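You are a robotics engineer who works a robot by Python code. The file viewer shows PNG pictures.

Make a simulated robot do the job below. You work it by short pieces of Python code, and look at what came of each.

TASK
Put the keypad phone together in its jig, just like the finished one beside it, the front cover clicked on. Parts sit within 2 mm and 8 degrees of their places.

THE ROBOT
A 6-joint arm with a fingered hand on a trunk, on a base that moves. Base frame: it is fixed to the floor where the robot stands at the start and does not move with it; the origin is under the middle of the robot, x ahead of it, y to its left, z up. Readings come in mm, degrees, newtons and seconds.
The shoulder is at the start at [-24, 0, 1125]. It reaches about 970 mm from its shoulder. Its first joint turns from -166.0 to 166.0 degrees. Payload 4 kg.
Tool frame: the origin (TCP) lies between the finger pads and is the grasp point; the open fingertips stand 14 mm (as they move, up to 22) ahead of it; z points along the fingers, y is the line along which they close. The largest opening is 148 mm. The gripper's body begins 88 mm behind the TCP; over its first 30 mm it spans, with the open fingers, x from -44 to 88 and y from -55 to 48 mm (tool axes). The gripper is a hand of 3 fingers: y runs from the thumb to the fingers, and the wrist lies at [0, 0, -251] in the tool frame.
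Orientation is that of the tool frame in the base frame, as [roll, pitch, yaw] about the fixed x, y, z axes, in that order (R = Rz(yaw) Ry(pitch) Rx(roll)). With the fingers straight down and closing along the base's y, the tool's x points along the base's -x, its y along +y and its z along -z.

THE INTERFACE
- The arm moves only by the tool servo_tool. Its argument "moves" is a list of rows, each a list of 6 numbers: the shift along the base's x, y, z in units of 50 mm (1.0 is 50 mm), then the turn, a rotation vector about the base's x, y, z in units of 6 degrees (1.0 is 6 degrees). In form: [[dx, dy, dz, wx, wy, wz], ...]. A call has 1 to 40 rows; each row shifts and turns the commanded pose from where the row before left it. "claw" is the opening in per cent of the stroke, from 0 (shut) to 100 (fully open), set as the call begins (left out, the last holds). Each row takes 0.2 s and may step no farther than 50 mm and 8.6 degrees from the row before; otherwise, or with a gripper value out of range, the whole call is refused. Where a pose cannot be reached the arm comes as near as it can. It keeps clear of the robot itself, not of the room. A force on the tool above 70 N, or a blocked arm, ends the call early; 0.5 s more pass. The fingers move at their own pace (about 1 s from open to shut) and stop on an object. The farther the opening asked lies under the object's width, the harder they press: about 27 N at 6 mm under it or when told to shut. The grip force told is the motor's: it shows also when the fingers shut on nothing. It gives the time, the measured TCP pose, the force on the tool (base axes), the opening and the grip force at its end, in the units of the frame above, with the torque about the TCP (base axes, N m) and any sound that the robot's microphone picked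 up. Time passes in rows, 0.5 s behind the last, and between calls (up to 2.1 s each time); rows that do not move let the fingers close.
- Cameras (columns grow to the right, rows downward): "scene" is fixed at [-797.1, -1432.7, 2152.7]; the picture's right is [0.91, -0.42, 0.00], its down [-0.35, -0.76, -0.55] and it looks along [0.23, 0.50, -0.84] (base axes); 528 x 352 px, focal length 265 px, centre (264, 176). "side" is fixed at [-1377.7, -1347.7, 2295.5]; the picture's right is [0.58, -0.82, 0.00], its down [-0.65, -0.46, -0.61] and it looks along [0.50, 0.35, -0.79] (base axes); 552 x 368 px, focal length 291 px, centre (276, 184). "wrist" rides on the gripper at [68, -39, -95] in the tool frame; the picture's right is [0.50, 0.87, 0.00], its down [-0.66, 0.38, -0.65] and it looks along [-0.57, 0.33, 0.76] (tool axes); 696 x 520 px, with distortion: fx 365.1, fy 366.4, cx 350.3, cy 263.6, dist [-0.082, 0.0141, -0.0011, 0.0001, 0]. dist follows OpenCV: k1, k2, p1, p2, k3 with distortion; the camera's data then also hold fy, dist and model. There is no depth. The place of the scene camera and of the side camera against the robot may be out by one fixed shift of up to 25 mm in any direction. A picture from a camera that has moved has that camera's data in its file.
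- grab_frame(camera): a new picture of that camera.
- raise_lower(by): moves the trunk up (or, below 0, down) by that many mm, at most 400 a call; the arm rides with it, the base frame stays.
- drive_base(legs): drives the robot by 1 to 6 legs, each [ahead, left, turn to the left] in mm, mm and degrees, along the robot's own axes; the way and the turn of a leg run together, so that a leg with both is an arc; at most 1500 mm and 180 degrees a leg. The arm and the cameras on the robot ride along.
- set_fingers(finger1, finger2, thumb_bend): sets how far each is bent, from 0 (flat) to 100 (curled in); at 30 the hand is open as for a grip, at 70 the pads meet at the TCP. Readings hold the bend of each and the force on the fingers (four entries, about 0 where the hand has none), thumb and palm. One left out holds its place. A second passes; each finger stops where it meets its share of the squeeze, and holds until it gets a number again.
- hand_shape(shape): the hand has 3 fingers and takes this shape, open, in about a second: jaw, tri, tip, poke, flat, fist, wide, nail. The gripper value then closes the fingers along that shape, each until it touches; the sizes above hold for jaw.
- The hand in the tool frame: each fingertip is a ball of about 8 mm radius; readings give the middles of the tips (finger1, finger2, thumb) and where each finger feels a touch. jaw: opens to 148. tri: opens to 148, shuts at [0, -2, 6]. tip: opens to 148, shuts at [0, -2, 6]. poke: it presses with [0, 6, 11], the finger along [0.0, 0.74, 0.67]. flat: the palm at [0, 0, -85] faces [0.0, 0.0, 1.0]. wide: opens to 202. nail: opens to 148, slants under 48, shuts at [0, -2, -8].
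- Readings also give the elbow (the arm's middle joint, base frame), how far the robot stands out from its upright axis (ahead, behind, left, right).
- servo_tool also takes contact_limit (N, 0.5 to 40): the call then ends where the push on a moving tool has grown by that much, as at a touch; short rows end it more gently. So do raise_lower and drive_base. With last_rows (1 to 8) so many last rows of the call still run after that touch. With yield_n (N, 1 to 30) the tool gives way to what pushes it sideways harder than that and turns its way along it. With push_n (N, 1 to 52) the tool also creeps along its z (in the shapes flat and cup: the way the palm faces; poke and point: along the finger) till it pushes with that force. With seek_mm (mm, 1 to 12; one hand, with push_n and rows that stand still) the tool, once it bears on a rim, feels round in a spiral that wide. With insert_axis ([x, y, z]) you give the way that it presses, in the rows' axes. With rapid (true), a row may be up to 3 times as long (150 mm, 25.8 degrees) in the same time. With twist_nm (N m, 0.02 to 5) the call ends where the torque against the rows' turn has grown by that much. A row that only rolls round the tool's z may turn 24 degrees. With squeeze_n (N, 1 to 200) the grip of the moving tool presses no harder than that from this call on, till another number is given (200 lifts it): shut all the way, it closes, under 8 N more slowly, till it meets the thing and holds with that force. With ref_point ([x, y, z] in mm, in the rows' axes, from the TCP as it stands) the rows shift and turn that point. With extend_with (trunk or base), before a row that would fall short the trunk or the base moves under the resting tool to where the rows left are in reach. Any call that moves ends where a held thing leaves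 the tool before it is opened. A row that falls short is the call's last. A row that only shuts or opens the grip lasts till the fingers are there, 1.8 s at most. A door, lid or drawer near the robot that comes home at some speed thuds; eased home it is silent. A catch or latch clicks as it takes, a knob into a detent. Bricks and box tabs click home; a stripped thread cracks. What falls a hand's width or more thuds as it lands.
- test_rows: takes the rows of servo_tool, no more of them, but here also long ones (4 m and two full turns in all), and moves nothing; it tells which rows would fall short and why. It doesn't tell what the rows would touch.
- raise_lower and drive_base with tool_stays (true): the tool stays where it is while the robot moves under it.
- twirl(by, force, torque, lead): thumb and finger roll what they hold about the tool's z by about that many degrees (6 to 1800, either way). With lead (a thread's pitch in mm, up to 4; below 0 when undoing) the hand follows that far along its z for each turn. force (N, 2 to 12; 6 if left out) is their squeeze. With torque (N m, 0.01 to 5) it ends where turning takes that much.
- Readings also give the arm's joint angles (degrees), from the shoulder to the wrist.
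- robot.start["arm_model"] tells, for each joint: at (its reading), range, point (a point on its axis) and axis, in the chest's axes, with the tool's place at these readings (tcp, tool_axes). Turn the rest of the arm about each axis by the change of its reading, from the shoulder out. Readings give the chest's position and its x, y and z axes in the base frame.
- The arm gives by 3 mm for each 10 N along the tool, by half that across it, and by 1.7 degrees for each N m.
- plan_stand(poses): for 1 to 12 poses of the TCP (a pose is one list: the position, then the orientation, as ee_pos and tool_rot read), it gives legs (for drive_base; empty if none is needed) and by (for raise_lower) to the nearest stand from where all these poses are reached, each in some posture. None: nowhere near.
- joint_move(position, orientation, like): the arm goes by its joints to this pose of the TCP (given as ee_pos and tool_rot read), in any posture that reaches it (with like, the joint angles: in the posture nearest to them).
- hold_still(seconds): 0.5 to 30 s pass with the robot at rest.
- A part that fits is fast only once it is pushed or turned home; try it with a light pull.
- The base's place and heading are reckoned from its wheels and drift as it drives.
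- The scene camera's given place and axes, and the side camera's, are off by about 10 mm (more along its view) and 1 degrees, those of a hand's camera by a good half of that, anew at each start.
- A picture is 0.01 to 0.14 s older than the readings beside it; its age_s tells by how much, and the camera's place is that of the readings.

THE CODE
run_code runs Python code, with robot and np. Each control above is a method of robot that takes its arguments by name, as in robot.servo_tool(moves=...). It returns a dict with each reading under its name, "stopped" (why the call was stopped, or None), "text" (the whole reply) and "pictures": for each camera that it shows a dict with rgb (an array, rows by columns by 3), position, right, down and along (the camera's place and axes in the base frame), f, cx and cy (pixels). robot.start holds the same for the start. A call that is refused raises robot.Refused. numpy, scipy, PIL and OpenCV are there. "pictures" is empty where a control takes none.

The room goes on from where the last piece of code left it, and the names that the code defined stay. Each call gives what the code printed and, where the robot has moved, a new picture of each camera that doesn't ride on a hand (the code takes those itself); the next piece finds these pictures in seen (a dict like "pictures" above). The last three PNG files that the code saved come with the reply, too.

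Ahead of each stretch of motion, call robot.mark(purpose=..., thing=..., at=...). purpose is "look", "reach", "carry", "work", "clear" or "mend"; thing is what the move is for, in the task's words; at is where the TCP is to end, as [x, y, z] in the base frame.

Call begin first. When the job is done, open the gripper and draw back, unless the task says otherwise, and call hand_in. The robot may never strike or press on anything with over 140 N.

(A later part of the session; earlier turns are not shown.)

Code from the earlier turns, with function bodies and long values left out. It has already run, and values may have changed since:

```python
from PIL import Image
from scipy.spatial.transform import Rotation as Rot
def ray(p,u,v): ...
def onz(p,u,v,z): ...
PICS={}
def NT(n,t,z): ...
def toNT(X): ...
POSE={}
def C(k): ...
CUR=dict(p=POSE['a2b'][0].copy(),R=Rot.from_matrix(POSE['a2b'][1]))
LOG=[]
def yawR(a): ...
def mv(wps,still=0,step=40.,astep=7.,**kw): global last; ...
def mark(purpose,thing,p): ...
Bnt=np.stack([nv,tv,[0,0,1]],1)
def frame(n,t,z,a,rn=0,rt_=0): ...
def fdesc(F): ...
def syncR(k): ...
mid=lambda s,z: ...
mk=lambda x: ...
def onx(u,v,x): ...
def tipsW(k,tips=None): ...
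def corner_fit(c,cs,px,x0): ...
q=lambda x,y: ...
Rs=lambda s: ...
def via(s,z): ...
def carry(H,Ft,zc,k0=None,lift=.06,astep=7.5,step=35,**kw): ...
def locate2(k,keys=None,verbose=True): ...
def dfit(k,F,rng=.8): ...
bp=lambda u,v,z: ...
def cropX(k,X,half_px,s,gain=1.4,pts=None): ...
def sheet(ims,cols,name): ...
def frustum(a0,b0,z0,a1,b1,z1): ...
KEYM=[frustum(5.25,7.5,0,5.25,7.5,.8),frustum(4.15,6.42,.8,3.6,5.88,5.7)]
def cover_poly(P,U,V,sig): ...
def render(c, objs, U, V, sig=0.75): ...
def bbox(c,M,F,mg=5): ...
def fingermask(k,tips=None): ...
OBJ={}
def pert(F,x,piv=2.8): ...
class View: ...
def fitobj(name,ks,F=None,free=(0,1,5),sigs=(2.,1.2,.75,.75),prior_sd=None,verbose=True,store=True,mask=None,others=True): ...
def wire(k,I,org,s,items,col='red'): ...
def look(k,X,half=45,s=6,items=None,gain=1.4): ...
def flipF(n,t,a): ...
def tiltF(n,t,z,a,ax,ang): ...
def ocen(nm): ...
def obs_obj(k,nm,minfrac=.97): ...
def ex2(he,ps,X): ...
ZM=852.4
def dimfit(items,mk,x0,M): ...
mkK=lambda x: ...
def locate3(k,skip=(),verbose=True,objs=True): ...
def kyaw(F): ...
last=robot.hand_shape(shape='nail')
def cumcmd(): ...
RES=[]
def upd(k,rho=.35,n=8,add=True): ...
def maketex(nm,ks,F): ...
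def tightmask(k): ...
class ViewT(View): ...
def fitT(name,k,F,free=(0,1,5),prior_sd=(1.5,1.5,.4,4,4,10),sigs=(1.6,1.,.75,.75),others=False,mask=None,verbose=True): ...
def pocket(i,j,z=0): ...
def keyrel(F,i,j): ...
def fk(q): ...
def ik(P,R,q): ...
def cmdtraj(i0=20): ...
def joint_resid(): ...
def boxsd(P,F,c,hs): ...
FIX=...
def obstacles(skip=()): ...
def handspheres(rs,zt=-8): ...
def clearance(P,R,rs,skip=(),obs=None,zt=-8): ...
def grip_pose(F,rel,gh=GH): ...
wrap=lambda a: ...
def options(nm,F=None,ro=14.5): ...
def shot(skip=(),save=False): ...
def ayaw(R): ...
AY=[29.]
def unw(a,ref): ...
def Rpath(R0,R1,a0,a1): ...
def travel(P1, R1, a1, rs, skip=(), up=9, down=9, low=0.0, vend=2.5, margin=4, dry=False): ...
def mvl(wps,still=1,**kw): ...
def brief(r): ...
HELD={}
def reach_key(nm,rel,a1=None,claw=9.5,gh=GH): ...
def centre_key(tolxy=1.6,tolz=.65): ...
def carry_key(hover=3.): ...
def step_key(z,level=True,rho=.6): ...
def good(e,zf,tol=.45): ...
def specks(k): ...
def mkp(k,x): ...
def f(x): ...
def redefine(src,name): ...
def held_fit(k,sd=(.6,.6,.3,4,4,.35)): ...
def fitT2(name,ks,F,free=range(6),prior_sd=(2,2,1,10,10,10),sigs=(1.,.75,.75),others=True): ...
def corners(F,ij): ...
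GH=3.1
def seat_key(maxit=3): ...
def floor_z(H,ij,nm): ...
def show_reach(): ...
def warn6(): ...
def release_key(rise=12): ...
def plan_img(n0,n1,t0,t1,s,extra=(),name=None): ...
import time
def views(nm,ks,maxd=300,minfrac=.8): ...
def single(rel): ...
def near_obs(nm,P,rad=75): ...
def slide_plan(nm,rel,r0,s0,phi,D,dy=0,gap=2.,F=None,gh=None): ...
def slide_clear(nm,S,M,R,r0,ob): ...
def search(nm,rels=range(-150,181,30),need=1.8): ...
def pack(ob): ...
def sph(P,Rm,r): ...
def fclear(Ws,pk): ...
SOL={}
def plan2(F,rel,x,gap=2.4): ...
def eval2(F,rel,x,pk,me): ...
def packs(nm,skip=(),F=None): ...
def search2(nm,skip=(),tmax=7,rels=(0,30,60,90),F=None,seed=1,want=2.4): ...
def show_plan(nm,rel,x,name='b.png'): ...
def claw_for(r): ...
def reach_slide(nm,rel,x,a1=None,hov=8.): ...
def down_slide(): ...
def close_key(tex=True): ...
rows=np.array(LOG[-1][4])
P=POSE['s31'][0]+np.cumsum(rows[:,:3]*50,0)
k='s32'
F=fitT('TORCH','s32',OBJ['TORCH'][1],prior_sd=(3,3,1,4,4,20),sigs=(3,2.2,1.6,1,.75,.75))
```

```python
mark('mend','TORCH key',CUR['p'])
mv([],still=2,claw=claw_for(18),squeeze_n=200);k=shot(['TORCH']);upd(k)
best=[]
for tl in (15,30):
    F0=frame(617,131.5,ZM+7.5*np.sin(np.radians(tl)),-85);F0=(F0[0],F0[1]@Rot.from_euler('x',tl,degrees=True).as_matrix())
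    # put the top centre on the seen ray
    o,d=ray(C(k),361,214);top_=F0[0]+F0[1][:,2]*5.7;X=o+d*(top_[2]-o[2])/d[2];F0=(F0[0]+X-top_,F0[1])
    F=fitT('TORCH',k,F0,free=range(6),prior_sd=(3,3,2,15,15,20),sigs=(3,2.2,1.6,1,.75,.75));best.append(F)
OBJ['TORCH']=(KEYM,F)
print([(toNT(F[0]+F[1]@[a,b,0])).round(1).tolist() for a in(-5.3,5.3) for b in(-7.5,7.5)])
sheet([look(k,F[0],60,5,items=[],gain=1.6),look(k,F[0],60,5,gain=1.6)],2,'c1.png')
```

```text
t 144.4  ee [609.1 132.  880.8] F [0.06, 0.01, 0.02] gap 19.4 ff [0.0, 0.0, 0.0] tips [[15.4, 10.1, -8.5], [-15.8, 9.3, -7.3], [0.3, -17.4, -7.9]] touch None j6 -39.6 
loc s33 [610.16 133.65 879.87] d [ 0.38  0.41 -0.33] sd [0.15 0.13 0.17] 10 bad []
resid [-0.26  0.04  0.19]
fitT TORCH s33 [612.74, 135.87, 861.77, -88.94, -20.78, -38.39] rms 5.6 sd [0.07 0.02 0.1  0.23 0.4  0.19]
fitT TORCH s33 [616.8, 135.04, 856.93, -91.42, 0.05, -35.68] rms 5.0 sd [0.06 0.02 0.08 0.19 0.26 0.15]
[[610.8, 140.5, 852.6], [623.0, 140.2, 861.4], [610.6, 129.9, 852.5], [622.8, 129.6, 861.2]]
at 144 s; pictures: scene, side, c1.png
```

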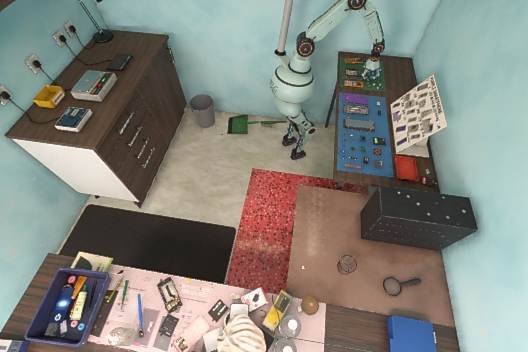

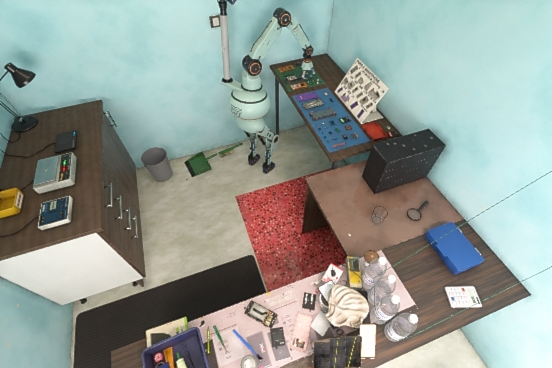

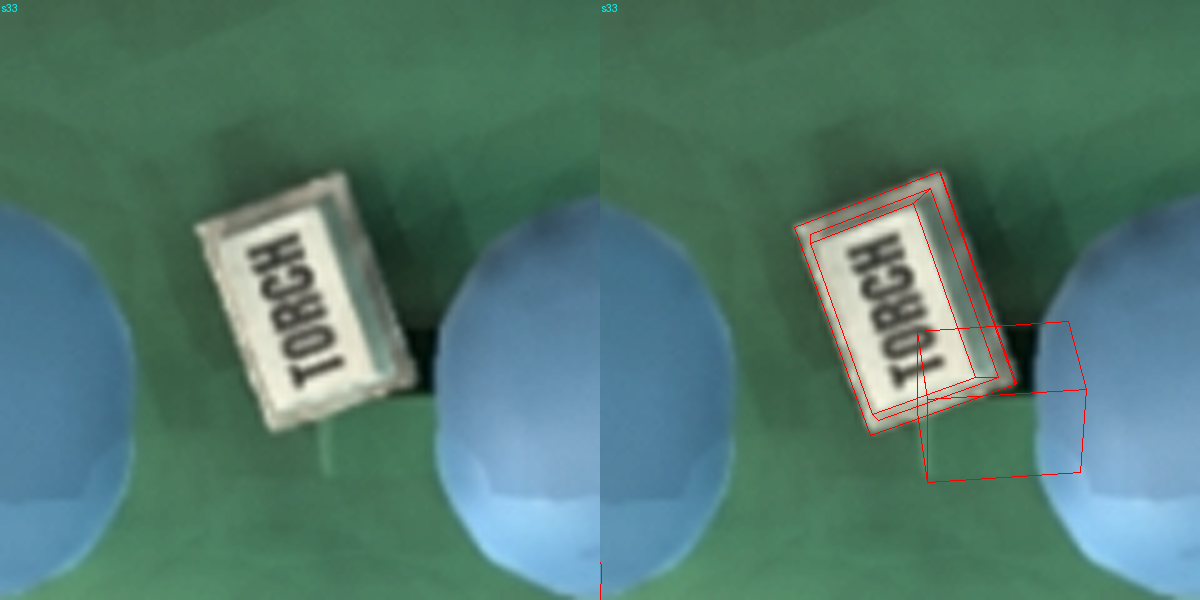

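```python
KV=np.vstack([KEYM[0],KEYM[1][4:]]).astype(float);COM=np.array([0,0,2.5]);KI=np.array([16.9,8.6,20.4])
def edge_samples(P,pairs,n): return np.vstack([P[a]+(P[b]-P[a])*np.linspace(0,1,n)[:,None] for a,b in pairs])
ring=[(0,1),(1,2),(2,3),(3,0)]
KE=np.vstack([edge_samples(KEYM[0][:4]+[0,0,.3],ring,22),edge_samples(KEYM[1][4:].astype(float),ring,10)])
def cp_cap(q):
    z=np.clip(q[...,2],.6,5.7)
    for it in range(2):
        hx=4.4-.157*(z-.6);hy=6.7-.157*(z-.6);x=np.clip(q[...,0],-hx,hx);y=np.clip(q[...,1],-hy,hy)
        if it==0: z=np.clip(q[...,2]-.157*(np.abs(q[...,0]-x)+np.abs(q[...,1]-y)),.6,5.7)
    return np.stack([x,y,z],-1)
def cp_fl(q): return np.clip(q,[-5.3,-7.5,0],[5.3,7.5,.7])
def simulate(p0,R0,fing,T,mu,stud=None,dt=2.5e-4,k=2.5e5,c=200.,rec=0):
    # fing(t)-> centres (N,S,3), radii (S,) ; mu: (N,3) mat, stud, finger ; world z=0 on the mat
    N=len(p0);R=R0.copy();p=p0+R@COM;v=np.zeros((N,3));w=np.zeros((N,3));acc=None;cprev=fing(0)[0];hist=[];fmax=np.zeros(N);ar=np.arange(N)
    if stud is not None:
        sp,sR,sh=stud;cs=np.array([[1,1,1],[-1,1,1],[-1,-1,1],[1,-1,1],[1,1,-1],[-1,1,-1],[-1,-1,-1],[1,-1,-1]])*(sh-.3)
        SE=sp+edge_samples(cs,ring+[(0,4),(1,5),(2,6),(3,7)],14)@sR.T;SE=SE[np.linalg.norm(SE-p.mean(0),axis=1)<16]
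    for it in range(int(T/dt)):
        o=p-R@COM;Rt=R.transpose(0,2,1)
        X=o[:,None]+KV@Rt;Ps=[X];Ns=[np.broadcast_to([0,0,1.],X.shape)];Ds=[-X[...,2]];Vs=[np.zeros_like(X)];Ms=[np.repeat(mu[:,:1],12,1)]
        if stud is not None:
            q=((o[:,None]+KE@Rt)-sp)@sR;e=q-np.clip(q,-(sh-.3),sh-.3);d=np.linalg.norm(e,axis=2);j=d.argmin(1);dd=d[ar,j];n1=(e[ar,j]/np.maximum(dd,1e-6)[:,None])@sR.T;x1=sp+q[ar,j]@sR.T
            q=(SE[None]-o[:,None])@R;cp=cp_fl(q);e=cp-q;d=np.linalg.norm(e,axis=2);j=d.argmin(1);d2=d[ar,j];n2=np.einsum('nij,nj->ni',R,e[ar,j]/np.maximum(d2,1e-6)[:,None])
            Ps.append(np.stack([x1,SE[j]],1));Ns.append(np.stack([n1,n2],1));Ds.append(np.stack([.35-dd,.3-d2],1));Vs.append(np.zeros((N,2,3)));Ms.append(np.repeat(mu[:,1:2],2,1))
        cc,rad=fing(it*dt);vc=(cc-cprev)/dt;cprev=cc;q=(cc-o[:,None])@R;nf=0
        for f in (cp_cap,cp_fl):
            cp=f(q);e=cp-q;d=np.linalg.norm(e,axis=2);Ps.append(o[:,None]+cp@Rt);Ns.append((e/np.maximum(d,1e-6)[...,None])@Rt);Ds.append(rad-d);Vs.append(vc);Ms.append(np.repeat(mu[:,2:],len(rad),1));nf+=len(rad)
        P=np.concatenate(Ps,1);Nn=np.concatenate(Ns,1);D=np.concatenate(Ds,1);M=np.concatenate(Ms,1);r=P-p[:,None]
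        vr=v[:,None]+np.cross(w[:,None],r)-np.concatenate(Vs,1);vn=(vr*Nn).sum(2);vt=vr-vn[...,None]*Nn
        fn=np.where(D>0,np.maximum(k*D-c*vn,0),0)
        if acc is None: acc=np.zeros_like(P)
        acc+=vt*dt;acc-=(acc*Nn).sum(2)[...,None]*Nn
        ft=-k*acc-c*.6*vt;m=np.linalg.norm(ft,axis=2);s=np.minimum(1,M*fn/np.maximum(m,1e-9));ft*=s[...,None]
        acc*=np.minimum(1,M*fn/np.maximum(k*np.linalg.norm(acc,axis=2),1e-9))[...,None]
        Fc=fn[...,None]*Nn+ft;fmax=np.maximum(fmax,D[:,-nf:].max(1))
        v+=(Fc.sum(1)+[0,0,-9810.])*dt;tq=np.einsum('nji,nj->ni',R,np.cross(r,Fc).sum(1));wb=np.einsum('nji,nj->ni',R,w)
        wb+=(tq-np.cross(wb,wb*KI))/KI*dt;w=np.einsum('nij,nj->ni',R,wb);p+=v*dt;R=Rot.from_rotvec(w*dt).as_matrix()@R
        if rec and it%rec==0: hist.append((p-R@COM,R.copy()))
    return p-R@COM,R,fmax,hist
def tont(F): return Bnt.T@F[0]-[0,0,ZM],Bnt.T@F[1]
def studof(nm,h=(3.5,5.3,4.)): p,R=tont(OBJ[nm][1]);return p+[0,0,4.],R,np.array(h)
FS=np.array([(0,0,0,8),(5,0,2.1,8.3)]+[(-4.3,s,-7.2,.8) for s in(-4.5,-1.5,1.5,4.5)],float)
def one_finger(way,ts,az):
    # way (N,K,3) ball centres at times ts; az (N,) outward direction of the finger
    o=np.stack([np.cos(az),np.sin(az),0*az],1);l=np.stack([-np.sin(az),np.cos(az),0*az],1)
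    off=FS[None,:,:1]*o[:,None]+FS[None,:,1:2]*l[:,None]+FS[None,:,2:3]*np.array([0,0,1.])
    def f(t):
        j=int(np.clip(np.searchsorted(ts,t,'right')-1,0,len(ts)-2));s=np.clip((t-ts[j])/(ts[j+1]-ts[j]),0,1)
        return (way[:,j]*(1-s)+way[:,j+1]*s)[:,None]+off,FS[:,3]
    return f
def outcome(p,R): return np.degrees(np.arccos(np.clip(R[:,2,2],-1,1))),np.degrees(np.arctan2(R[:,1,0],R[:,0,0]))
fitobj('p03',['s29','s30','s33'],mask=None)
t0=time.time();N=6;p,R=tont(OBJ['TORCH'][1]);mu=np.array([[m,m,.5] for m in (.3,.4,.5,.7,.9,1.1)])
way=np.tile(np.array([[600,170,30.],[600,170,30]]),(N,1,1))
o=simulate(np.tile(p,(N,1)),np.tile(R,(N,1,1)),one_finger(way,np.array([0,1.]),np.zeros(N)),.3,mu,studof('p03'));print(o[0].round(1),outcome(*o[:2]),time.time()-t0)
```

```text
p03 [628.25, 137.65, 852.4, -21.89, 0.0, 0.0] rms 6.2 sd [0.02 0.02 0.28] 3
[[614.9 135.1  -0. ]
 [616.7 135.    3.7]
 [616.7 135.    3.9]
 [616.9 135.1   4. ]
 [617.1 135.1   4. ]
 [617.1 135.2   4. ]] (array([ 0. , 29.2, 31. , 32. , 32.3, 32.4]), array([-93.3, -92.3, -91.9, -91.4, -90.8, -90.3])) 1.1025264263153076
at 144 s; pictures: none, as the robot has not moved
```

```python
def all_pack(nm,P,rad=80,skip=()): return pack([o for o in near_obs(nm,P,rad) if o[0] not in skip])
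def best_grip(F,pk,rels=(30,90,0,60)):
    out=[]
    for rel in rels:
        P,R=grip_pose(F,rel,GH);Rm=R.as_matrix();out.append(fclear([sph(P,Rm,r) for r in (14.9,13,11.3)],pk)[0])
    return np.array(out)
print({n:(fdesc(F)[:4],c,h) for n,(F,c,h) in FIX.items()})
pk=all_pack('TORCH',NT(610,135,ZM))
for yaw in (-120,-105,-90,-75,-60):
    print('yaw',yaw,' t:',list(range(165,104,-5)))
    for n in (620,615,610,605,600):
        print(n,' '.join('%4.1f/%4.1f'%tuple(np.clip([g[:2].max(),g[2:].max()],-9,9)) for g in (best_grip(frame(n,t,ZM,yaw),pk) for t in range(165,104,-5))))
```

```text
{'riserB': ([494.5, 260.0, 852.4, -5.0], (0, 0, 4), (48, 15.5, 4)), 'riserD': ([645.0, 338.0, 852.4, 10.5], (0, 0, 4), (11, 13, 4)), 'cover': ([511.0, 355.0, 852.4, 1.2], (0, 0, 5.5), (68, 30, 5.5)), 'fin': ([506.0, 66.0, 852.4, -1.1], (0, 0, 7.2), (68, 29.5, 7.2)), 'jigbase': ([508.5, 164.4, 852.4, -1.0], (0, 0, 2.5), (81.5, 33, 2.5)), 'jig': ([508.5, 164.4, 852.4, -1.0], (0, 0, 12), (71.5, 32.5, 12)), 'body': ([507.9, 164.32, 880.68, -0.98], (0.5, 0, -3.5), (65, 27, 5))}
yaw -120  t: [165, 160, 155, 150, 145, 140, 135, 130, 125, 120, 115, 110, 105]
620 -2.1/-4.5 -0.6/-4.4  1.3/-4.4  1.8/-4.7 -2.4/-4.7 -4.9/-4.6 -4.9/-4.4 -4.2/-1.9 -2.1/-3.4 -0.9/-3.8 -2.5/-2.4 -2.6/-4.4 -2.7/-3.7
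615 -2.7/-6.2  1.3/-6.1  2.5/-6.1  0.4/-6.0 -3.8/-4.9 -4.9/-4.9 -4.9/-3.3 -4.9/ 0.7 -2.7/ 0.6 -0.4/ 0.4 -2.3/-2.9 -2.6/-4.9 -3.5/-3.9
610 -2.8/-9.0  0.5/-9.0 -0.1/-9.0  0.0/-9.0 -3.8/-7.0 -4.9/-4.7 -4.9/-1.7 -4.8/ 2.5 -1.9/ 3.3  0.5/-0.1 -0.6/-2.9 -2.4/-4.3 -2.7/-3.8
605 -3.1/-9.0 -3.1/-9.0 -3.9/-9.0 -3.9/-9.0 -3.8/-8.4 -3.8/-4.6 -3.9/-0.9 -3.9/ 1.9 -2.3/ 2.5 -2.6/-0.5 -2.6/-3.7 -2.7/-4.3 -2.7/-3.8
600 -6.6/-9.0 -7.6/-9.0 -7.5/-9.0 -7.4/-9.0 -7.4/-9.0 -7.3/-6.4 -7.2/-2.0 -7.1/ 0.2 -2.2/ 2.0 -1.2/-0.6 -2.6/-3.8 -2.6/-6.0 -2.7/-3.7
yaw -105  t: [165, 160, 155, 150, 145, 140, 135, 130, 125, 120, 115, 110, 105]
620 -4.4/ 0.8 -2.3/ 1.0 -1.3/ 1.4 -0.4/-2.7 -1.6/-4.9 -4.0/-4.9 -2.9/-4.8 -4.2/-2.7 -4.3/-1.3 -0.9/-1.0 -2.2/-2.4 -2.6/-2.9 -2.5/-4.9
615 -4.8/-3.2 -3.5/-3.1 -3.5/-1.0 -3.4/-4.0 -3.4/-4.9 -4.8/-4.9 -3.1/-4.9 -0.5/-2.1 -2.0/ 2.2 -3.0/ 2.1 -3.0/-0.7 -2.9/-2.7 -2.9/-2.5
610 -5.7/-5.4 -5.6/-5.3 -5.5/-5.0 -5.4/-3.6 -5.4/-4.7 -5.4/-4.9 -3.7/-4.3  0.9/-0.7 -1.2/ 2.3 -2.9/ 1.3 -3.1/-0.2 -3.1/-2.7 -4.3/-2.7
605 -9.0/-9.0 -9.0/-9.0 -9.0/-8.8 -9.0/-5.5 -9.0/-3.0 -9.0/-3.1 -4.6/-2.7  0.4/ 1.0 -0.7/-1.0 -1.3/-2.6 -2.6/-2.5 -2.9/-2.7 -6.0/-2.7
600 -9.0/-9.0 -9.0/-9.0 -9.0/-9.0 -9.0/-8.4 -9.0/-4.4 -9.0/-2.0 -5.4/-0.8 -0.4/-0.4  0.4/-2.4 -1.7/-4.3 -2.6/-3.5 -3.0/-2.6 -6.1/-2.7
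yaw -90  t: [165, 160, 155, 150, 145, 140, 135, 130, 125, 120, 115, 110, 105]
620 -4.5/-1.2 -4.4/ 0.3 -4.4/ 2.1 -4.7/-0.3 -4.7/-4.0 -4.7/-4.9 -2.9/-4.9 -2.6/-4.3 -3.9/-0.9 -3.7/-2.1 -3.8/-2.6 -4.4/-2.6 -4.0/-4.2
615 -6.2/-1.2 -6.1/ 2.3 -6.0/ 3.3 -5.8/-1.4 -4.9/-4.7 -4.8/-4.9 -1.7/-4.9  1.6/-4.7  0.3/-1.1 -0.9/-0.8 -4.4/-2.5 -4.9/-2.7 -4.9/-4.7
610 -9.0/-1.0 -9.0/-0.9 -9.0/-1.0 -9.0/-1.1 -5.2/-4.3 -3.7/-4.9  0.0/-4.9  3.3/-3.8  1.8/-0.5 -1.6/-0.4 -3.9/-1.0 -4.6/-2.7 -4.9/-2.7
605 -9.0/-3.7 -9.0/-4.4 -9.0/-4.6 -9.0/-4.5 -7.0/-4.5 -2.6/-4.4  0.1/-4.4  3.3/-4.3  1.1/-4.2 -2.2/-2.1 -4.3/-2.6 -4.3/-2.6 -4.3/-2.7
600 -9.0/-8.5 -9.0/-8.7 -9.0/-8.6 -9.0/-8.5 -8.4/-8.4 -4.6/-8.3 -1.6/-8.2  2.0/-8.2  1.0/-4.1 -2.2/-0.8 -4.6/-2.5 -6.1/-2.6 -4.9/-2.7
yaw -75  t: [165, 160, 155, 150, 145, 140, 135, 130, 125, 120, 115, 110, 105]
620  0.6/-3.2  1.5/-1.6 -0.2/-0.5 -4.0/-0.5 -4.9/-2.1 -4.9/-4.9 -4.2/-2.7 -0.8/-4.1 -2.0/-3.4 -1.7/-1.5 -2.6/-2.6 -4.2/-2.6 -4.9/-2.7
615 -2.8/-3.9 -2.2/-3.9 -1.7/-3.8 -4.8/-3.8 -4.9/-3.7 -4.9/-4.9 -4.3/-4.9 -0.5/-0.3  2.5/-2.0  0.5/-3.0 -2.1/-3.4 -2.7/-3.3 -2.7/-3.2
610 -5.3/-6.2 -4.7/-6.1 -3.5/-6.0 -4.5/-5.9 -4.9/-5.9 -4.9/-5.8 -3.1/-5.7  0.9/-0.8  2.1/-0.5  1.8/-2.6 -2.1/-3.1 -2.6/-3.2 -2.7/-4.1
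605 -9.0/-9.0 -9.0/-9.0 -7.2/-9.0 -3.3/-9.0 -3.1/-9.0 -3.8/-9.0 -1.6/-6.7  1.1/-1.7 -1.7/-0.3 -2.2/-1.1 -2.1/-2.1 -2.6/-2.7 -2.7/-4.8
600 -9.0/-9.0 -9.0/-9.0 -9.0/-9.0 -6.5/-9.0 -2.4/-9.0 -2.2/-9.0  0.1/-7.5 -0.2/-2.5 -3.6/ 0.9 -4.3/-0.7 -4.3/-2.5 -2.5/-2.6 -2.6/-5.0
yaw -60  t: [165, 160, 155, 150, 145, 140, 135, 130, 125, 120, 115, 110, 105]
620 -0.9/-4.5  0.8/-4.4  2.7/-4.4 -1.5/-4.7 -4.7/-4.7 -4.9/-4.6 -4.4/-4.4 -2.9/-1.9 -0.7/-3.4 -2.4/-3.8 -2.6/-2.4 -2.7/-4.4 -4.8/-3.7
615  0.7/-6.2  2.2/-6.1  1.5/-6.1 -2.9/-6.0 -4.9/-4.9 -4.9/-4.9 -4.9/-3.3 -3.6/ 0.7  0.3/ 0.6 -2.0/ 0.4 -2.6/-2.9 -2.7/-4.9 -4.5/-3.9
610  0.6/-9.0 -0.1/-9.0  0.0/-9.0 -2.9/-9.0 -4.9/-7.0 -4.9/-4.7 -4.9/-1.7 -2.8/ 2.5  0.5/ 3.3  0.1/-0.1 -1.9/-2.9 -2.7/-4.3 -2.7/-3.8
605 -2.7/-9.0 -4.0/-9.0 -3.9/-9.0 -3.8/-9.0 -3.8/-8.4 -3.7/-4.6 -4.4/-0.9 -3.6/ 1.9 -3.6/ 2.5 -1.1/-0.5 -2.6/-3.7 -2.6/-4.3 -2.7/-3.8
600 -7.6/-9.0 -7.6/-9.0 -7.5/-9.0 -7.4/-9.0 -7.3/-9.0 -7.2/-6.4 -7.1/-2.0 -7.0/ 0.2 -6.0/ 2.0 -1.0/-0.6 -1.7/-3.8 -2.6/-6.0 -2.6/-3.7
at 144 s; pictures: none, as the robot has not moved
```

```python
def hand_fingers(way,ts,az,r):
    # way: (N,K,3) TCP path in mat coords; az: (N,) direction of finger A; all three fingers
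    offs=[]
    for j in range(3):
        a=az+j*2*np.pi/3;o=np.stack([np.cos(a),np.sin(a),0*a],1);l=np.stack([-np.sin(a),np.cos(a),0*a],1)
        offs.append((FS[None,:,:1]+r[:,None,None])*o[:,None]+FS[None,:,1:2]*l[:,None]+(FS[None,:,2:3]+8)*np.array([0,0,1.]))
    off=np.concatenate(offs,1);rad=np.tile(FS[:,3],3)
    def f(t):
        j=int(np.clip(np.searchsorted(ts,t,'right')-1,0,len(ts)-2));s=np.clip((t-ts[j])/(ts[j+1]-ts[j]),0,1)
        return (way[:,j]*(1-s)+way[:,j+1]*s)[:,None]+off,rad
    return f
def W3(q): return Bnt@(np.array(q)+[0,0,ZM])
def sample_pushes(nm,n,dirs,dist=(5,16),hz=(1.5,6),seed=0,need=1.3,skip=(),rr=(15,27),azs=60):
    rng=np.random.default_rng(seed);F=OBJ[nm][1];p,R=tont(F);c0=p+R@COM;pk=all_pack(nm,F[0],85,skip);me=pack([o for o in obstacles() if o[0]==nm]);out=[];tries=0
    while len(out)<n and tries<60000:
        tries+=1;th=np.radians(rng.uniform(*dirs));u=np.array([np.cos(th),np.sin(th),0]);l=np.array([-u[1],u[0],0]);az=th+np.pi+np.radians(rng.uniform(-azs,azs));r=rng.uniform(*rr);h=rng.uniform(*hz)
        o=np.array([np.cos(az),np.sin(az),0]);Rm=yawR(np.degrees(az)-30).as_matrix();b=np.r_[c0[:2],h]+l*rng.uniform(-7,7)-o*r
        for back in np.arange(9,22,1.):
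            S=b-u*back
            if fclear([sph(W3(S),Rm,r),sph(W3(S+[0,0,4]),Rm,r)],me)[0]>1.3: break
        else: continue
        D=rng.uniform(*dist)+1.5
        if fclear([sph(W3(S+u*D*s),Rm,r) for s in (0,.25,.5,.75,1)],pk)[0]<need: continue
        out.append((S,S+u*D,az,r))
    print('tries',tries,len(out));return out,pk
MUS=np.array([[.5,.5,.5],[.8,.5,.6],[1.,1.,1.],[.6,.6,1.]])
def run_pushes(nm,stud,C_,mus=MUS,noise=0.,seed=0,p0=None):
    rng=np.random.default_rng(seed);p,R=tont(OBJ[nm][1]) if p0 is None else p0;m=len(mus);N=len(C_)*m
    S=np.repeat([c[0] for c in C_],m,0);E=np.repeat([c[1] for c in C_],m,0);e=rng.normal(0,noise,(N,3))*[1,1,.6];S=S+e;E=E+e
    way=np.stack([S,S,E,E+[0,0,12]-(E-S)*.1],1);ts=np.array([0,.08,.53,.68])
    o=simulate(np.tile(p,(N,1)),np.tile(R,(N,1,1)),hand_fingers(way,ts,np.repeat([c[2] for c in C_],m),np.repeat([c[3] for c in C_],m)),.8,np.tile(mus,(len(C_),1)),None if stud is None else studof(stud))
    tl,yw=outcome(*o[:2]);return o[0].reshape(-1,m,3),tl.reshape(-1,m),yw.reshape(-1,m),o[2].reshape(-1,m)
def grade(res,pk):
    P,tl,yw,fm=res;G=np.full(tl.shape,-9.)
    for i,j in zip(*np.where(tl<4)): G[i,j]=best_grip(frame(P[i,j,0],P[i,j,1],ZM,yw[i,j]),pk).max()
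    return G
t0=time.time();CP,pk=sample_pushes('TORCH',70,(-175,-80));res=run_pushes('TORCH','p03',CP);G=grade(res,pk);print(time.time()-t0)
def report(CP,res,G,n=8):
    sc=np.minimum(G,2.5).mean(1)-res[3].max(1)*2;idx=np.argsort(-sc)[:n]
    for i in idx: print(i,'S',CP[i][0].round(1),'d',(CP[i][1]-CP[i][0]).round(1)[:2],'az',round(np.degrees(CP[i][2])),'r',round(CP[i][3],1),'tilt',res[1][i].round(),'G',G[i].round(1),'pen',res[3][i].round(2).tolist(),res[0][i,1,:2].round(1),res[2][i].round())
    return idx
idx=report(CP,res,G)
```

```text
tries 17675 70
58.75076103210449
45 S [621.9 131.5   2.7] d [ -7.5 -11.3] az 107 r 17.9 tilt [0. 0. 0. 0.] G [2.1 2.3 3.3 3.3] pen [0.03, 0.06, 0.25, 0.04] [613.2 128.4] [-69. -66. -62. -64.]
31 S [620.9 130.5   4.9] d [ -6.2 -11.2] az 100 r 18.2 tilt [0. 0. 0. 0.] G [2.4 1.8 2.1 2.8] pen [0.03, 0.06, 0.24, 0.03] [615. 129.] [-80. -82. -91. -80.]
58 S [623.7 130.6   4.4] d [ -9.9 -12.6] az 105 r 18.7 tilt [0. 0. 0. 0.] G [1.8 1.4 2.4 2.7] pen [0.05, 0.05, 0.16, 0.04] [613.6 128.3] [-75. -75. -75. -75.]
39 S [623.5 133.1   3.7] d [ -7.5 -10.6] az 103 r 16.4 tilt [0. 0. 0. 0.] G [0.8 1.  2.1 1. ] pen [0.04, 0.05, 0.12, 0.04] [614.3 129.5] [-77. -79. -96. -76.]
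55 S [626.9 134.7   5.4] d [ -1.2 -11.2] az 126 r 17.6 tilt [0. 0. 0. 0.] G [1.2 1.1 1.3 1.4] pen [0.06, 0.07, 0.13, 0.06] [615.6 127.7] [-87. -84. -77. -84.]
53 S [618.4 131.4   4.9] d [-8.  -8.3] az 89 r 17.1 tilt [0. 0. 0. 0.] G [ 1.9  1.1 -1.3  1.7] pen [0.03, 0.05, 0.11, 0.03] [613.9 131.4] [-90. -87. -72. -88.]
47 S [619.5 129.9   5.1] d [-5.3 -7.9] az 91 r 18.3 tilt [0. 0. 0. 0.] G [ 1.4  1.6 -1.6  1.4] pen [0.03, 0.04, 0.16, 0.04] [614.9 131.2] [-89. -94. -79. -89.]
28 S [621.5 132.2   3.2] d [-4.  -8.9] az 102 r 17.4 tilt [0. 0. 0. 0.] G [0.7 1.7 0.2 0.4] pen [0.03, 0.05, 0.19, 0.05] [615.2 130.5] [-82. -89. -83. -81.]
at 144 s; pictures: none, as the robot has not moved
```

```python
def chk(nm,c,pk):
    Rm=yawR(np.degrees(c[2])-30).as_matrix();me=pack([o for o in obstacles() if o[0]==nm])
    return fclear([sph(W3(c[0]),Rm,c[3]),sph(W3(c[0]+[0,0,4]),Rm,c[3])],me),fclear([sph(W3(c[0]+(c[1]-c[0])*s),Rm,c[3]) for s in (0,.25,.5,.75,1)],pk)
c1=(np.array([621.5,131.3,3.3]),np.array([621.5-7.4,131.3-11.6,3.3]),np.radians(104),18.)
print(chk('TORCH',c1,pk))
res=run_pushes('TORCH','p03',[c1]*10,noise=.6);G=grade(res,pk);print(res[1].round().T,G.round(1).T,res[2].round().T,res[3].max())
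```

```text
((np.float64(1.635109730614511), 'TORCH'), (np.float64(2.630021589526221), 'fin'))
[[0. 0. 0. 0. 0. 0. 0. 0. 0. 0.]
 [0. 0. 0. 0. 0. 0. 0. 0. 0. 0.]
 [0. 0. 0. 0. 0. 0. 0. 0. 0. 0.]
 [0. 0. 0. 0. 0. 0. 0. 0. 0. 0.]] [[1.2 2.6 1.6 1.2 1.2 1.8 1.6 0.8 1.9 2.2]
 [0.9 1.4 1.1 1.8 0.8 1.3 0.8 1.4 0.2 0.9]
 [0.3 3.3 1.1 1.1 3.3 0.7 2.8 1.9 2.  1.7]
 [1.9 2.  1.7 0.5 1.8 2.1 2.7 1.6 1.9 1.3]] [[-74. -67. -74. -75. -73. -76. -76. -74. -73. -69.]
 [-73. -70. -72. -76. -74. -71. -74. -76. -75. -72.]
 [-73. -86. -70. -72. -81. -74. -82. -70. -75. -75.]
 [-71. -73. -73. -75. -70. -72. -67. -76. -74. -76.]] 0.40496521642189
at 144 s; pictures: none, as the robot has not moved
```

```python
def do_push(nm,c,a1,purpose='mend',hov=11.):
    S,E=W3(c[0]),W3(c[1]);R=yawR(a1);mark(purpose,nm+' key',E)
    mvl(travel(S+[0,0,hov],R,a1,c[3]+.5,up=0 if CUR['p'][2]>875 else 9,down=0,vend=3,margin=2),claw=claw_for(c[3]),squeeze_n=200)
    k=shot([nm]);upd(k);print('hand off',toNT(S+[0,0,hov]-POSE[k][0]));return k
def fin_push(nm,c,a1,guess):
    S,E=W3(c[0]),W3(c[1]);R=yawR(a1)
    mv([(S+[0,0,5],R,6),(S,R,3),(E,R,5)],still=1,contact_limit=3)
    if last['stopped']: RES[:]=[]
    k=shot([nm]);upd(k);HELD.update(nm=nm,k=k);OBJ[nm]=(KEYM,guess)
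    G=fitobj(nm,[k],mask=tightmask(k),sigs=(4.,3.,2.,1.2,.75,.75))
    sheet([look(k,G[0],70,4,items=[],gain=1.6),look(k,G[0],70,4,gain=1.6)],2,'c1.png');return k
k=do_push('TORCH',c1,-46.)
F=fitT2('TORCH',['s33',k],OBJ['TORCH'][1]);print(fdesc(F),fdesc(OBJ['TORCH'][1]));OBJ['TORCH']=(KEYM,F);print(chk('TORCH',c1,pk))
if chk('TORCH',c1,pk)[0][0]>1.1: k=fin_push('TORCH',c1,-46.,frame(613.5,128.3,ZM,-74))
```

```text
t 145.7  ee [620.  130.8 867. ] F [0.3, -0.7, 0.2] gap 19.4 ff [0.1, 0.1, 0.0] tips [[15.4, 10.1, -8.5], [-15.8, 9.3, -7.3], [0.3, -17.4, -7.9]] touch None j6 -43.1 
loc s34 [620.81 131.63 866.62] d [-0.2   0.19 -0.65] sd [0.14 0.14 0.15] 8 bad []
resid [-0.52  0.23 -0.01]
hand off [ 0.7 -0.3  0.1]
[616.67, 135.14, 857.07, -91.97, 0.05, -35.42] [616.8, 135.04, 856.93, -91.42, 0.05, -35.68]
((np.float64(1.5009228083026347), 'TORCH'), (np.float64(2.630021589526221), 'fin'))
t 147.6  ee [613.9 120.1 856.9] F [0.6, 0.4, 0.7] gap 19.4 ff [0.0, 0.1, 0.0] tips [[15.4, 10.1, -8.5], [-15.8, 9.3, -7.3], [0.3, -17.4, -7.9]] touch None j6 -44.9 
loc s35 [614.32 120.51 855.87] d [ 0.24  0.99 -0.35] sd [0.15 0.14 0.14] 7 bad []
resid [0.03 0.67 0.13]
TORCH [616.18, 127.01, 852.4, -85.25, 0.0, 0.0] rms 6.5 sd [0.03 0.02 0.32] 1
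at 148 s; pictures: scene, side, c1.png
```

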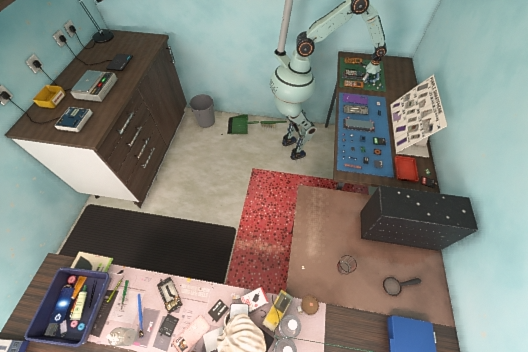

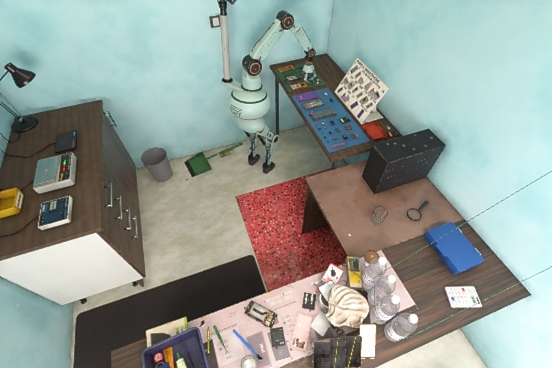

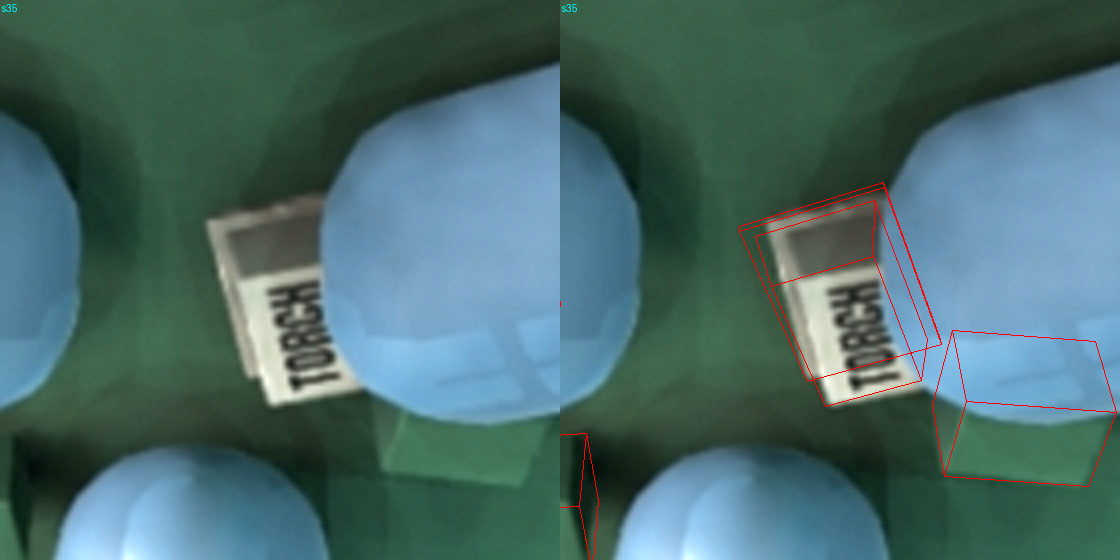

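```python
def rmsT(nm,k,G,bb=None):
    v=ViewT(k,nm,G,mg=4);v.res(G,upd=True);v.res(G,upd=True);return float(np.sqrt((v.res(G,upd=True)**2).mean()))
def multi_fit(nm,k,G,dys=(-16,-8,0,8,16),sh=((0,0),),tex=True):
    c=[]
    for dy in dys:
        for s in sh:
            F=pert(G,np.r_[s[0],s[1],0,0,0,dy])
            F=fitT(nm,k,F,prior_sd=(3,3,1,4,4,20),sigs=(2.5,1.6,1,.75,.75),others=True,verbose=False) if tex else fitobj(nm,[k],F=F,mask=tightmask(k),sigs=(2.5,1.6,1,.75,.75),verbose=False,store=False)
            if tex: c.append((rmsT(nm,k,F),F))
            else:
                v=View(k,nm,F,mg=5,mask=tightmask(k));v.res(F,.75,upd=True);c.append((float(np.sqrt((v.res(F,.75,upd=True)**2).mean())),F))
    c.sort(key=lambda q:q[0]);print([(round(q[0],2),fdesc(q[1])[:4]) for q in c[:4]]);OBJ[nm]=(KEYM,c[0][1]);return c[0][1]
G=multi_fit('TORCH',k,frame(616,128,ZM,-92))
fitT('TORCH',k,G,free=range(6),prior_sd=(1,1,.5,6,6,5),others=True)
sheet([look(k,G[0],70,4,items=[],gain=1.6),look(k,G[0],70,4,gain=1.6)],2,'c1.png')
print(best_grip(G,pk))
def packs(nm,skip=(),F=None):
    F=OBJ[nm][1] if F is None else F
    return all_pack(nm,F[0],70,skip),pack([o for o in obstacles() if o[0]==nm])
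SOL['TORCH']=search2('TORCH',tmax=.01)
```

```text
[(4.2, [616.54, 127.9, 852.4, -92.69]), (4.2, [616.54, 127.9, 852.4, -92.68]), (4.2, [616.54, 127.9, 852.4, -92.68]), (4.2, [616.54, 127.9, 852.4, -92.72])]
fitT TORCH s35 [617.2, 127.89, 851.66, -92.39, 1.47, -0.26] rms 4.0 sd [0.07 0.01 0.08 0.12 0.1  0.09]
[-0.8 -5.3 -8.7 -3. ]
   TORCH rel 0 clear -0.8 jig key 1.1 x [24.0, 1.5, 0.2, 7.1, 8.0, -0.0, 0.0]
   TORCH rel 30 clear 2.4 p03 key 1.2 x [14.9, 1.1, 21.9, 3.8, 6.9, -0.0, -0.0]
   TORCH rel 60 clear 0.7 p03 key 1.1 x [19.6, -1.5, -0.4, 0.3, -8.0, 0.0, -0.0]
   TORCH rel 90 clear -4.9 p03 key 1.3 x [14.9, 0.0, 0.2, 0.0, -3.7, -0.0, 0.0]
at 148 s; pictures: c1.png
```

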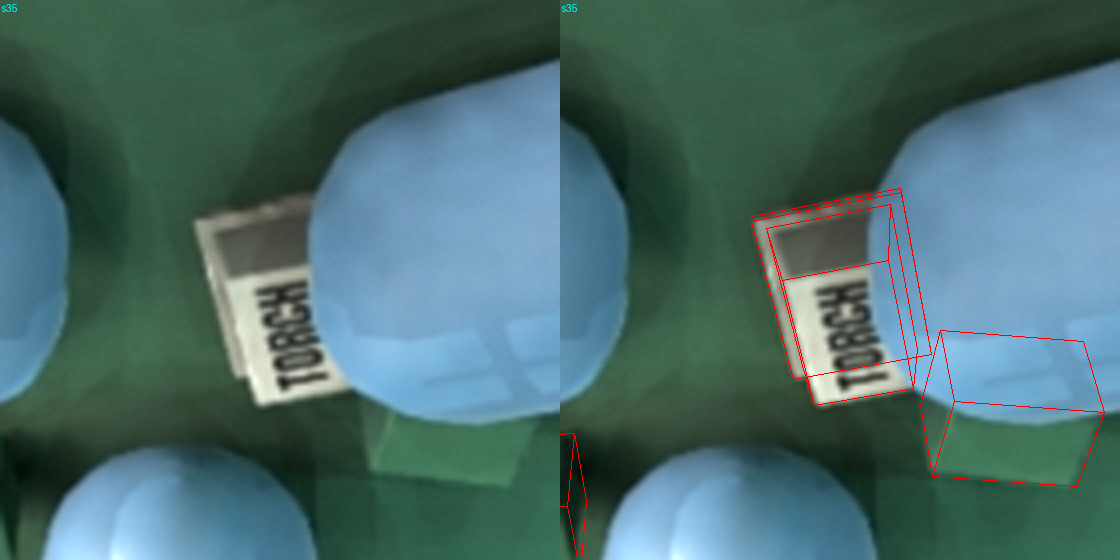

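```python
F=OBJ['TORCH'][1];pk,me=packs('TORCH');P0,R0=POSE[k][0],Rot.from_matrix(POSE[k][1])
for x in ([18,1.1,22,1.5,7,0,0],[18,1.5,22,2.5,8,0,0],[18,1.5,40,2.5,8,0,0],[18,1.5,40,3,10,0,0]):
    S,M,R=plan2(F,30,x,gap=1.5);Rs=Rpath(R0,R,ayaw(R0),ayaw(R))
    print(x,toNT(S),toNT(M),round(ayaw(R)),[(np.round(fclear([sph(P0+(S-P0)*s,Rs(s).as_matrix(),18)],pk)[0],1),np.round(fclear([sph(P0+(S-P0)*s,Rs(s).as_matrix(),18)],me)[0],1)) for s in (0,.33,.66,1)],[fclear([sph(M,R.as_matrix(),r)],pk) for r in (18,15,13,11.3)])
```

```text
[18, 1.1, 22, 1.5, 7, 0, 0] [615.1 120.6 855.5] [614.5 119.2 855.5] -56 [(np.float64(2.8), np.float64(0.3)), (np.float64(1.7), np.float64(0.4)), (np.float64(0.9), np.float64(0.4)), (np.float64(0.6), np.float64(0.5))] [(np.float64(-0.3470295740848979), 'fin'), (np.float64(1.1376502782499145), 'p04'), (np.float64(1.5412867488345885), 'p04'), (np.float64(1.8122626251711207), 'p04')]
[18, 1.5, 22, 2.5, 8, 0, 0] [614.7 120.6 855.5] [613.7 118.3 855.5] -55 [(np.float64(2.8), np.float64(0.3)), (np.float64(1.7), np.float64(0.3)), (np.float64(0.9), np.float64(0.4)), (np.float64(0.4), np.float64(0.5))] [(np.float64(-0.9822265148943341), 'fin'), (np.float64(0.5628986050164286), 'p04'), (np.float64(0.9273382414277673), 'p04'), (np.float64(1.2425206746837993), 'p04')]
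[18, 1.5, 40, 2.5, 8, 0, 0] [614.7 120.6 855.5] [613.  118.7 855.5] -55 [(np.float64(2.8), np.float64(0.3)), (np.float64(1.7), np.float64(0.3)), (np.float64(0.9), np.float64(0.4)), (np.float64(0.4), np.float64(0.5))] [(np.float64(-1.3915166509558752), 'fin'), (np.float64(0.800442861417757), 'p04'), (np.float64(1.1694477155250098), 'p04'), (np.float64(1.4881057004254234), 'p04')]
[18, 1.5, 40, 3, 10, 0, 0] [614.7 120.6 855.5] [612.7 118.4 855.5] -53 [(np.float64(2.8), np.float64(0.3)), (np.float64(2.0), np.float64(0.3)), (np.float64(1.2), np.float64(0.4)), (np.float64(0.7), np.float64(0.4))] [(np.float64(-1.2036320338775255), 'fin'), (np.float64(0.9178639733055487), 'fin'), (np.float64(1.3251705243779153), 'p04'), (np.float64(1.5964546371653743), 'p04')]
at 148 s; pictures: none, as the robot has not moved
```

```python
P=NT(614.4,121.2,ZM+3.0);R=yawR(-51)
print([fclear([sph(P,R.as_matrix(),r)],pk) for r in (18,15,13,11.3)])
mv([(P,R,3)],still=1,claw=9.5,squeeze_n=2)
k=shot(['TORCH']);upd(k);HELD.update(k=k,rel=30,gh=GH)
G=multi_fit('TORCH',k,frame(615.5,126,ZM,-84),dys=(-8,0,8))
def status(k,G,rel):
    print('tips in key frame',((tipsW(k)-G[0])@G[1]).round(1).tolist(),'height',round(POSE[k][0][2]-G[0][2],2),'rel',round(wrap(ayaw(Rot.from_matrix(POSE[k][1]))-kyaw(G)),1),'hand tilt',Rot.from_matrix(G[1].T@POSE[k][1]).apply([0,0,1])[:2].round(3)*57.3)
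    pk,me=packs(HELD['nm']);print('closing clearance',fclear([sph(*POSE[k],r) for r in (14.5,13,11.3)],pk),'centre off (key frame)',((grip_pose(G,rel,GH)[0]-POSE[k][0])@G[1]).round(1))
    sheet([look(k,G[0],70,4,items=[],gain=1.6),look(k,G[0],70,4,gain=1.6)],2,'c1.png')
status(k,G,30)
```

```text
[(np.float64(0.940625184205695), 'fin'), (np.float64(3.199999999999977), 'mat'), (np.float64(2.78323135992518), 'p03'), (np.float64(2.6456405532877927), 'p03')]
t 148.4  ee [612.7 120.  853.9] F [-0.6, 0.3, 0.2] gap 16.6 ff [0.0, 0.0, 0.1] tips [[13.1, 8.4, -9.9], [-12.8, 6.6, -9.0], [0.1, -16.1, -8.6]] touch None j6 -39.6 
loc s36 [614.58 120.5  854.75] d [0.73 0.22 0.77] sd [0.22 0.27 0.22] 6 bad ['1']
resid [ 0.15 -0.38 -0.48]
[(4.41, [616.91, 126.25, 852.4, -87.96]), (4.41, [616.91, 126.25, 852.4, -87.98]), (4.41, [616.91, 126.25, 852.4, -87.98])]
tips in key frame [[-9.8, -3.6, 12.3], [12.0, 10.4, 11.4], [15.2, -15.5, 10.9]] height 2.35 rel 36.7 hand tilt [-0.2  0.1]
closing clearance (np.float64(2.407405314680071), 'p03') centre off (key frame) [-3.5  2.5  0.7]
at 148 s; pictures: scene, side, c1.png
```

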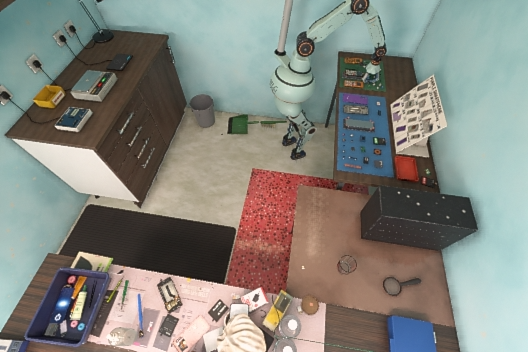

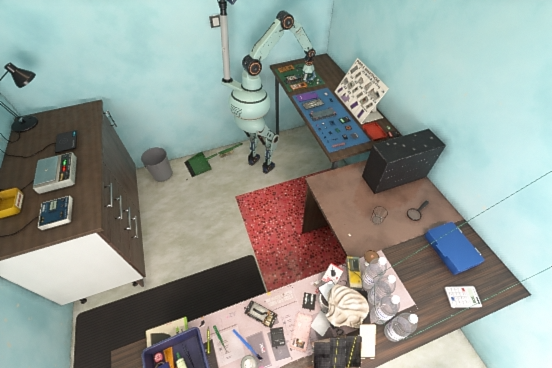

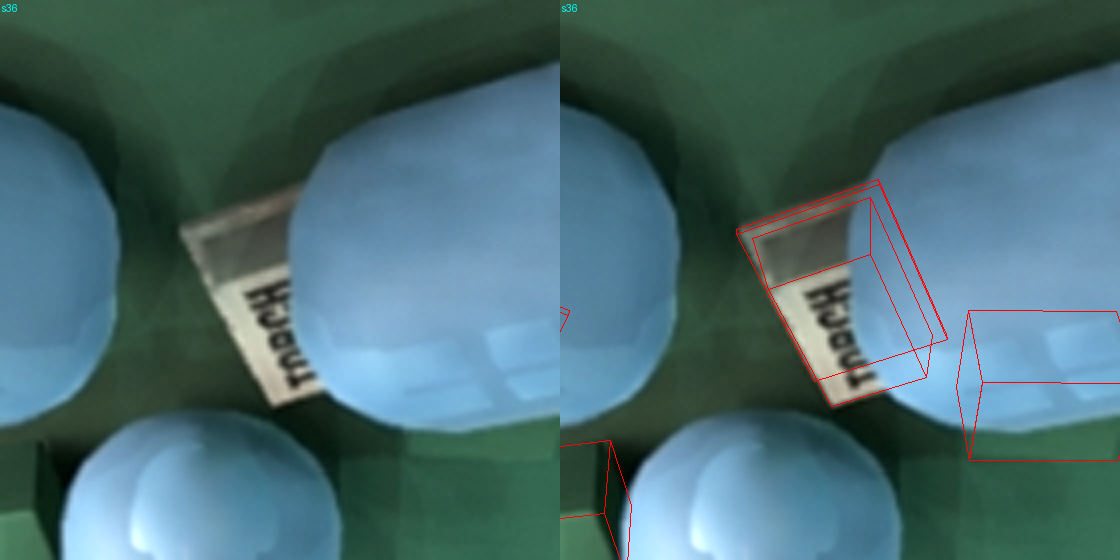

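```python
P=POSE[k][0]+G[1]@[-.6,1.6,.6];R=yawR(-54)
print([fclear([sph(P,R.as_matrix(),r)],pk) for r in (15,13,11.3)])
mv([(P,R,3)],still=1)
k=shot(['TORCH']);upd(k);HELD['k']=k;G=multi_fit('TORCH',k,G,dys=(0,));status(k,G,30)
def touches(n=4):
    T=[];Fs=[]
    for i in range(n):
        r=robot.hold_still(seconds=.5);T.append([t if t else [np.nan]*3 for t in r.get('touch') or [None]*3]);Fs.append([r['finger forces'][i] for i in (0,1,4)])
    T=np.array(T,float);print('touch z',T[:,:,2].T.tolist(),'mean',np.nanmean(T,0).round(1).tolist(),'ff',np.mean(Fs,0).round(1),'gap',r['finger_gap'],r['stopped'])
if 2.5<POSE[k][0][2]-ZM<3.5: close_key(False);touches()
```

```text
[(np.float64(0.912245761487636), 'p03'), (np.float64(0.458811556472531), 'p03'), (np.float64(0.43482994004376607), 'p03')]
t 149.2  ee [615.2 119.7 854.5] F [-0.7, -0.4, -0.7] gap 13.5 ff [0.0, 0.0, 0.0] tips [[13.1, 7.5, -8.5], [-12.4, 7.7, -7.8], [0.2, -14.7, -7.9]] touch None j6 -36.8 
loc s37 [617.03 120.87 854.69] d [ 0.74  0.32 -0.13] sd [0.21 0.26 0.21] 5 bad []
resid [ 0.77 -0.35 -0.69]
[(4.13, [617.01, 125.43, 852.4, -86.14])]
tips in key frame [[-10.5, -0.9, 10.8], [11.0, 12.8, 10.1], [12.2, -12.9, 10.1]] height 2.29 rel 32.1 hand tilt [-0.1  0.1]
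closing clearance (np.float64(-0.5615765070751699), 'p03') centre off (key frame) [-2.4  0.3  0.8]
at 149 s; pictures: scene, side, c1.png
```

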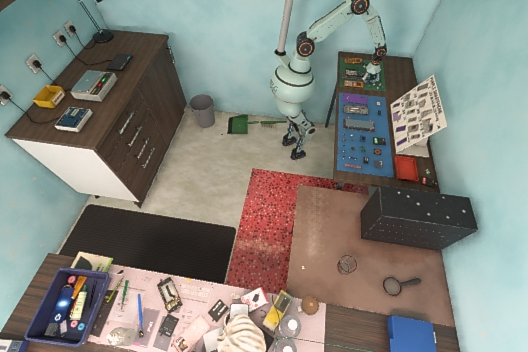

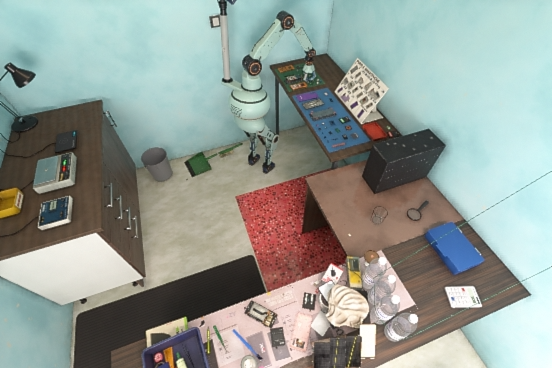

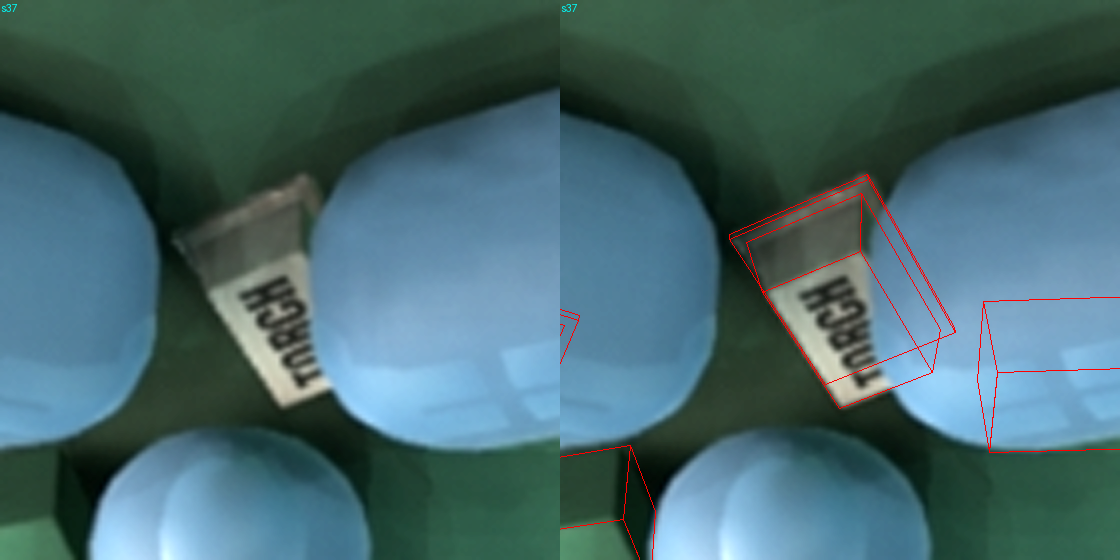

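```python
mv([(CUR['p']+Bnt@[-1.3,0,.7],CUR['R'],3)],still=1)
k=shot(['TORCH']);upd(k);HELD['k']=k;G=multi_fit('TORCH',k,G,dys=(0,));status(k,G,30)
if 2.2<POSE[k][0][2]-ZM<3.6: close_key(False);touches()
```

```text
t 149.7  ee [613.5 118.9 855.9] F [0.1, 0.7, -0.4] gap 13.5 ff [0.0, 0.0, 0.0] tips [[13.1, 7.5, -8.5], [-12.4, 7.7, -7.8], [0.2, -14.7, -7.9]] touch None j6 -36.8 
loc s38 [615.34 120.7  855.9 ] d [ 1.11  0.33 -0.38] sd [0.2  0.25 0.21] 5 bad []
resid [ 0.33 -0.44 -0.15]
[(4.17, [617.01, 125.43, 852.4, -85.89])]
tips in key frame [[-10.5, -2.6, 12.0], [11.1, 11.1, 11.3], [12.2, -14.6, 11.4]] height 3.5 rel 31.9 hand tilt [-0.1  0.1]
closing clearance (np.float64(1.4286137116757835), 'p03') centre off (key frame) [-2.4  2.  -0.4]
t 150.6  ee [613.5 118.9 856. ] F [-0.02, -0.33, 0.31] gap 6.3 ff [1.5, 1.5, 1.1] tips [[9.9, 6.0, -7.6], [-10.3, 5.5, -8.1], [0.5, -11.6, -8.4]] touch [[5.5, 2.7, -0.7], [-3.9, 4.1, -0.5], [1.6, -5.6, -0.3]] j6 -36.8 
loc s39 [615.34 120.69 855.95] d [ 1.11  0.37 -0.42] sd [0.2  0.25 0.21] 5 bad []
resid [ 0.29 -0.39 -0.09]
[(22.3, [615.47, 122.82, 852.4, -78.46]), (23.2, [616.35, 124.89, 852.4, -71.06])]
in hand [1.64, 1.35, 3.56, -24.44, -0.08, -0.03] r [11.6 11.7 11.6]
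free fit in hand [2.6, 1.5, 3.13, -21.64, 4.31, 9.02]
touch z [[0.1, 0.4, 0.1, 0.1], [-0.2, -0.6, 0.0, 0.7], [0.0, 0.0, 0.5, 0.7]] mean [[4.7, 2.8, 0.2], [-3.8, 4.1, -0.0], [2.0, -5.8, 0.3]] ff [1.5 1.5 1.1] gap 6.3 None
at 153 s; pictures: scene, side, c1.png
```

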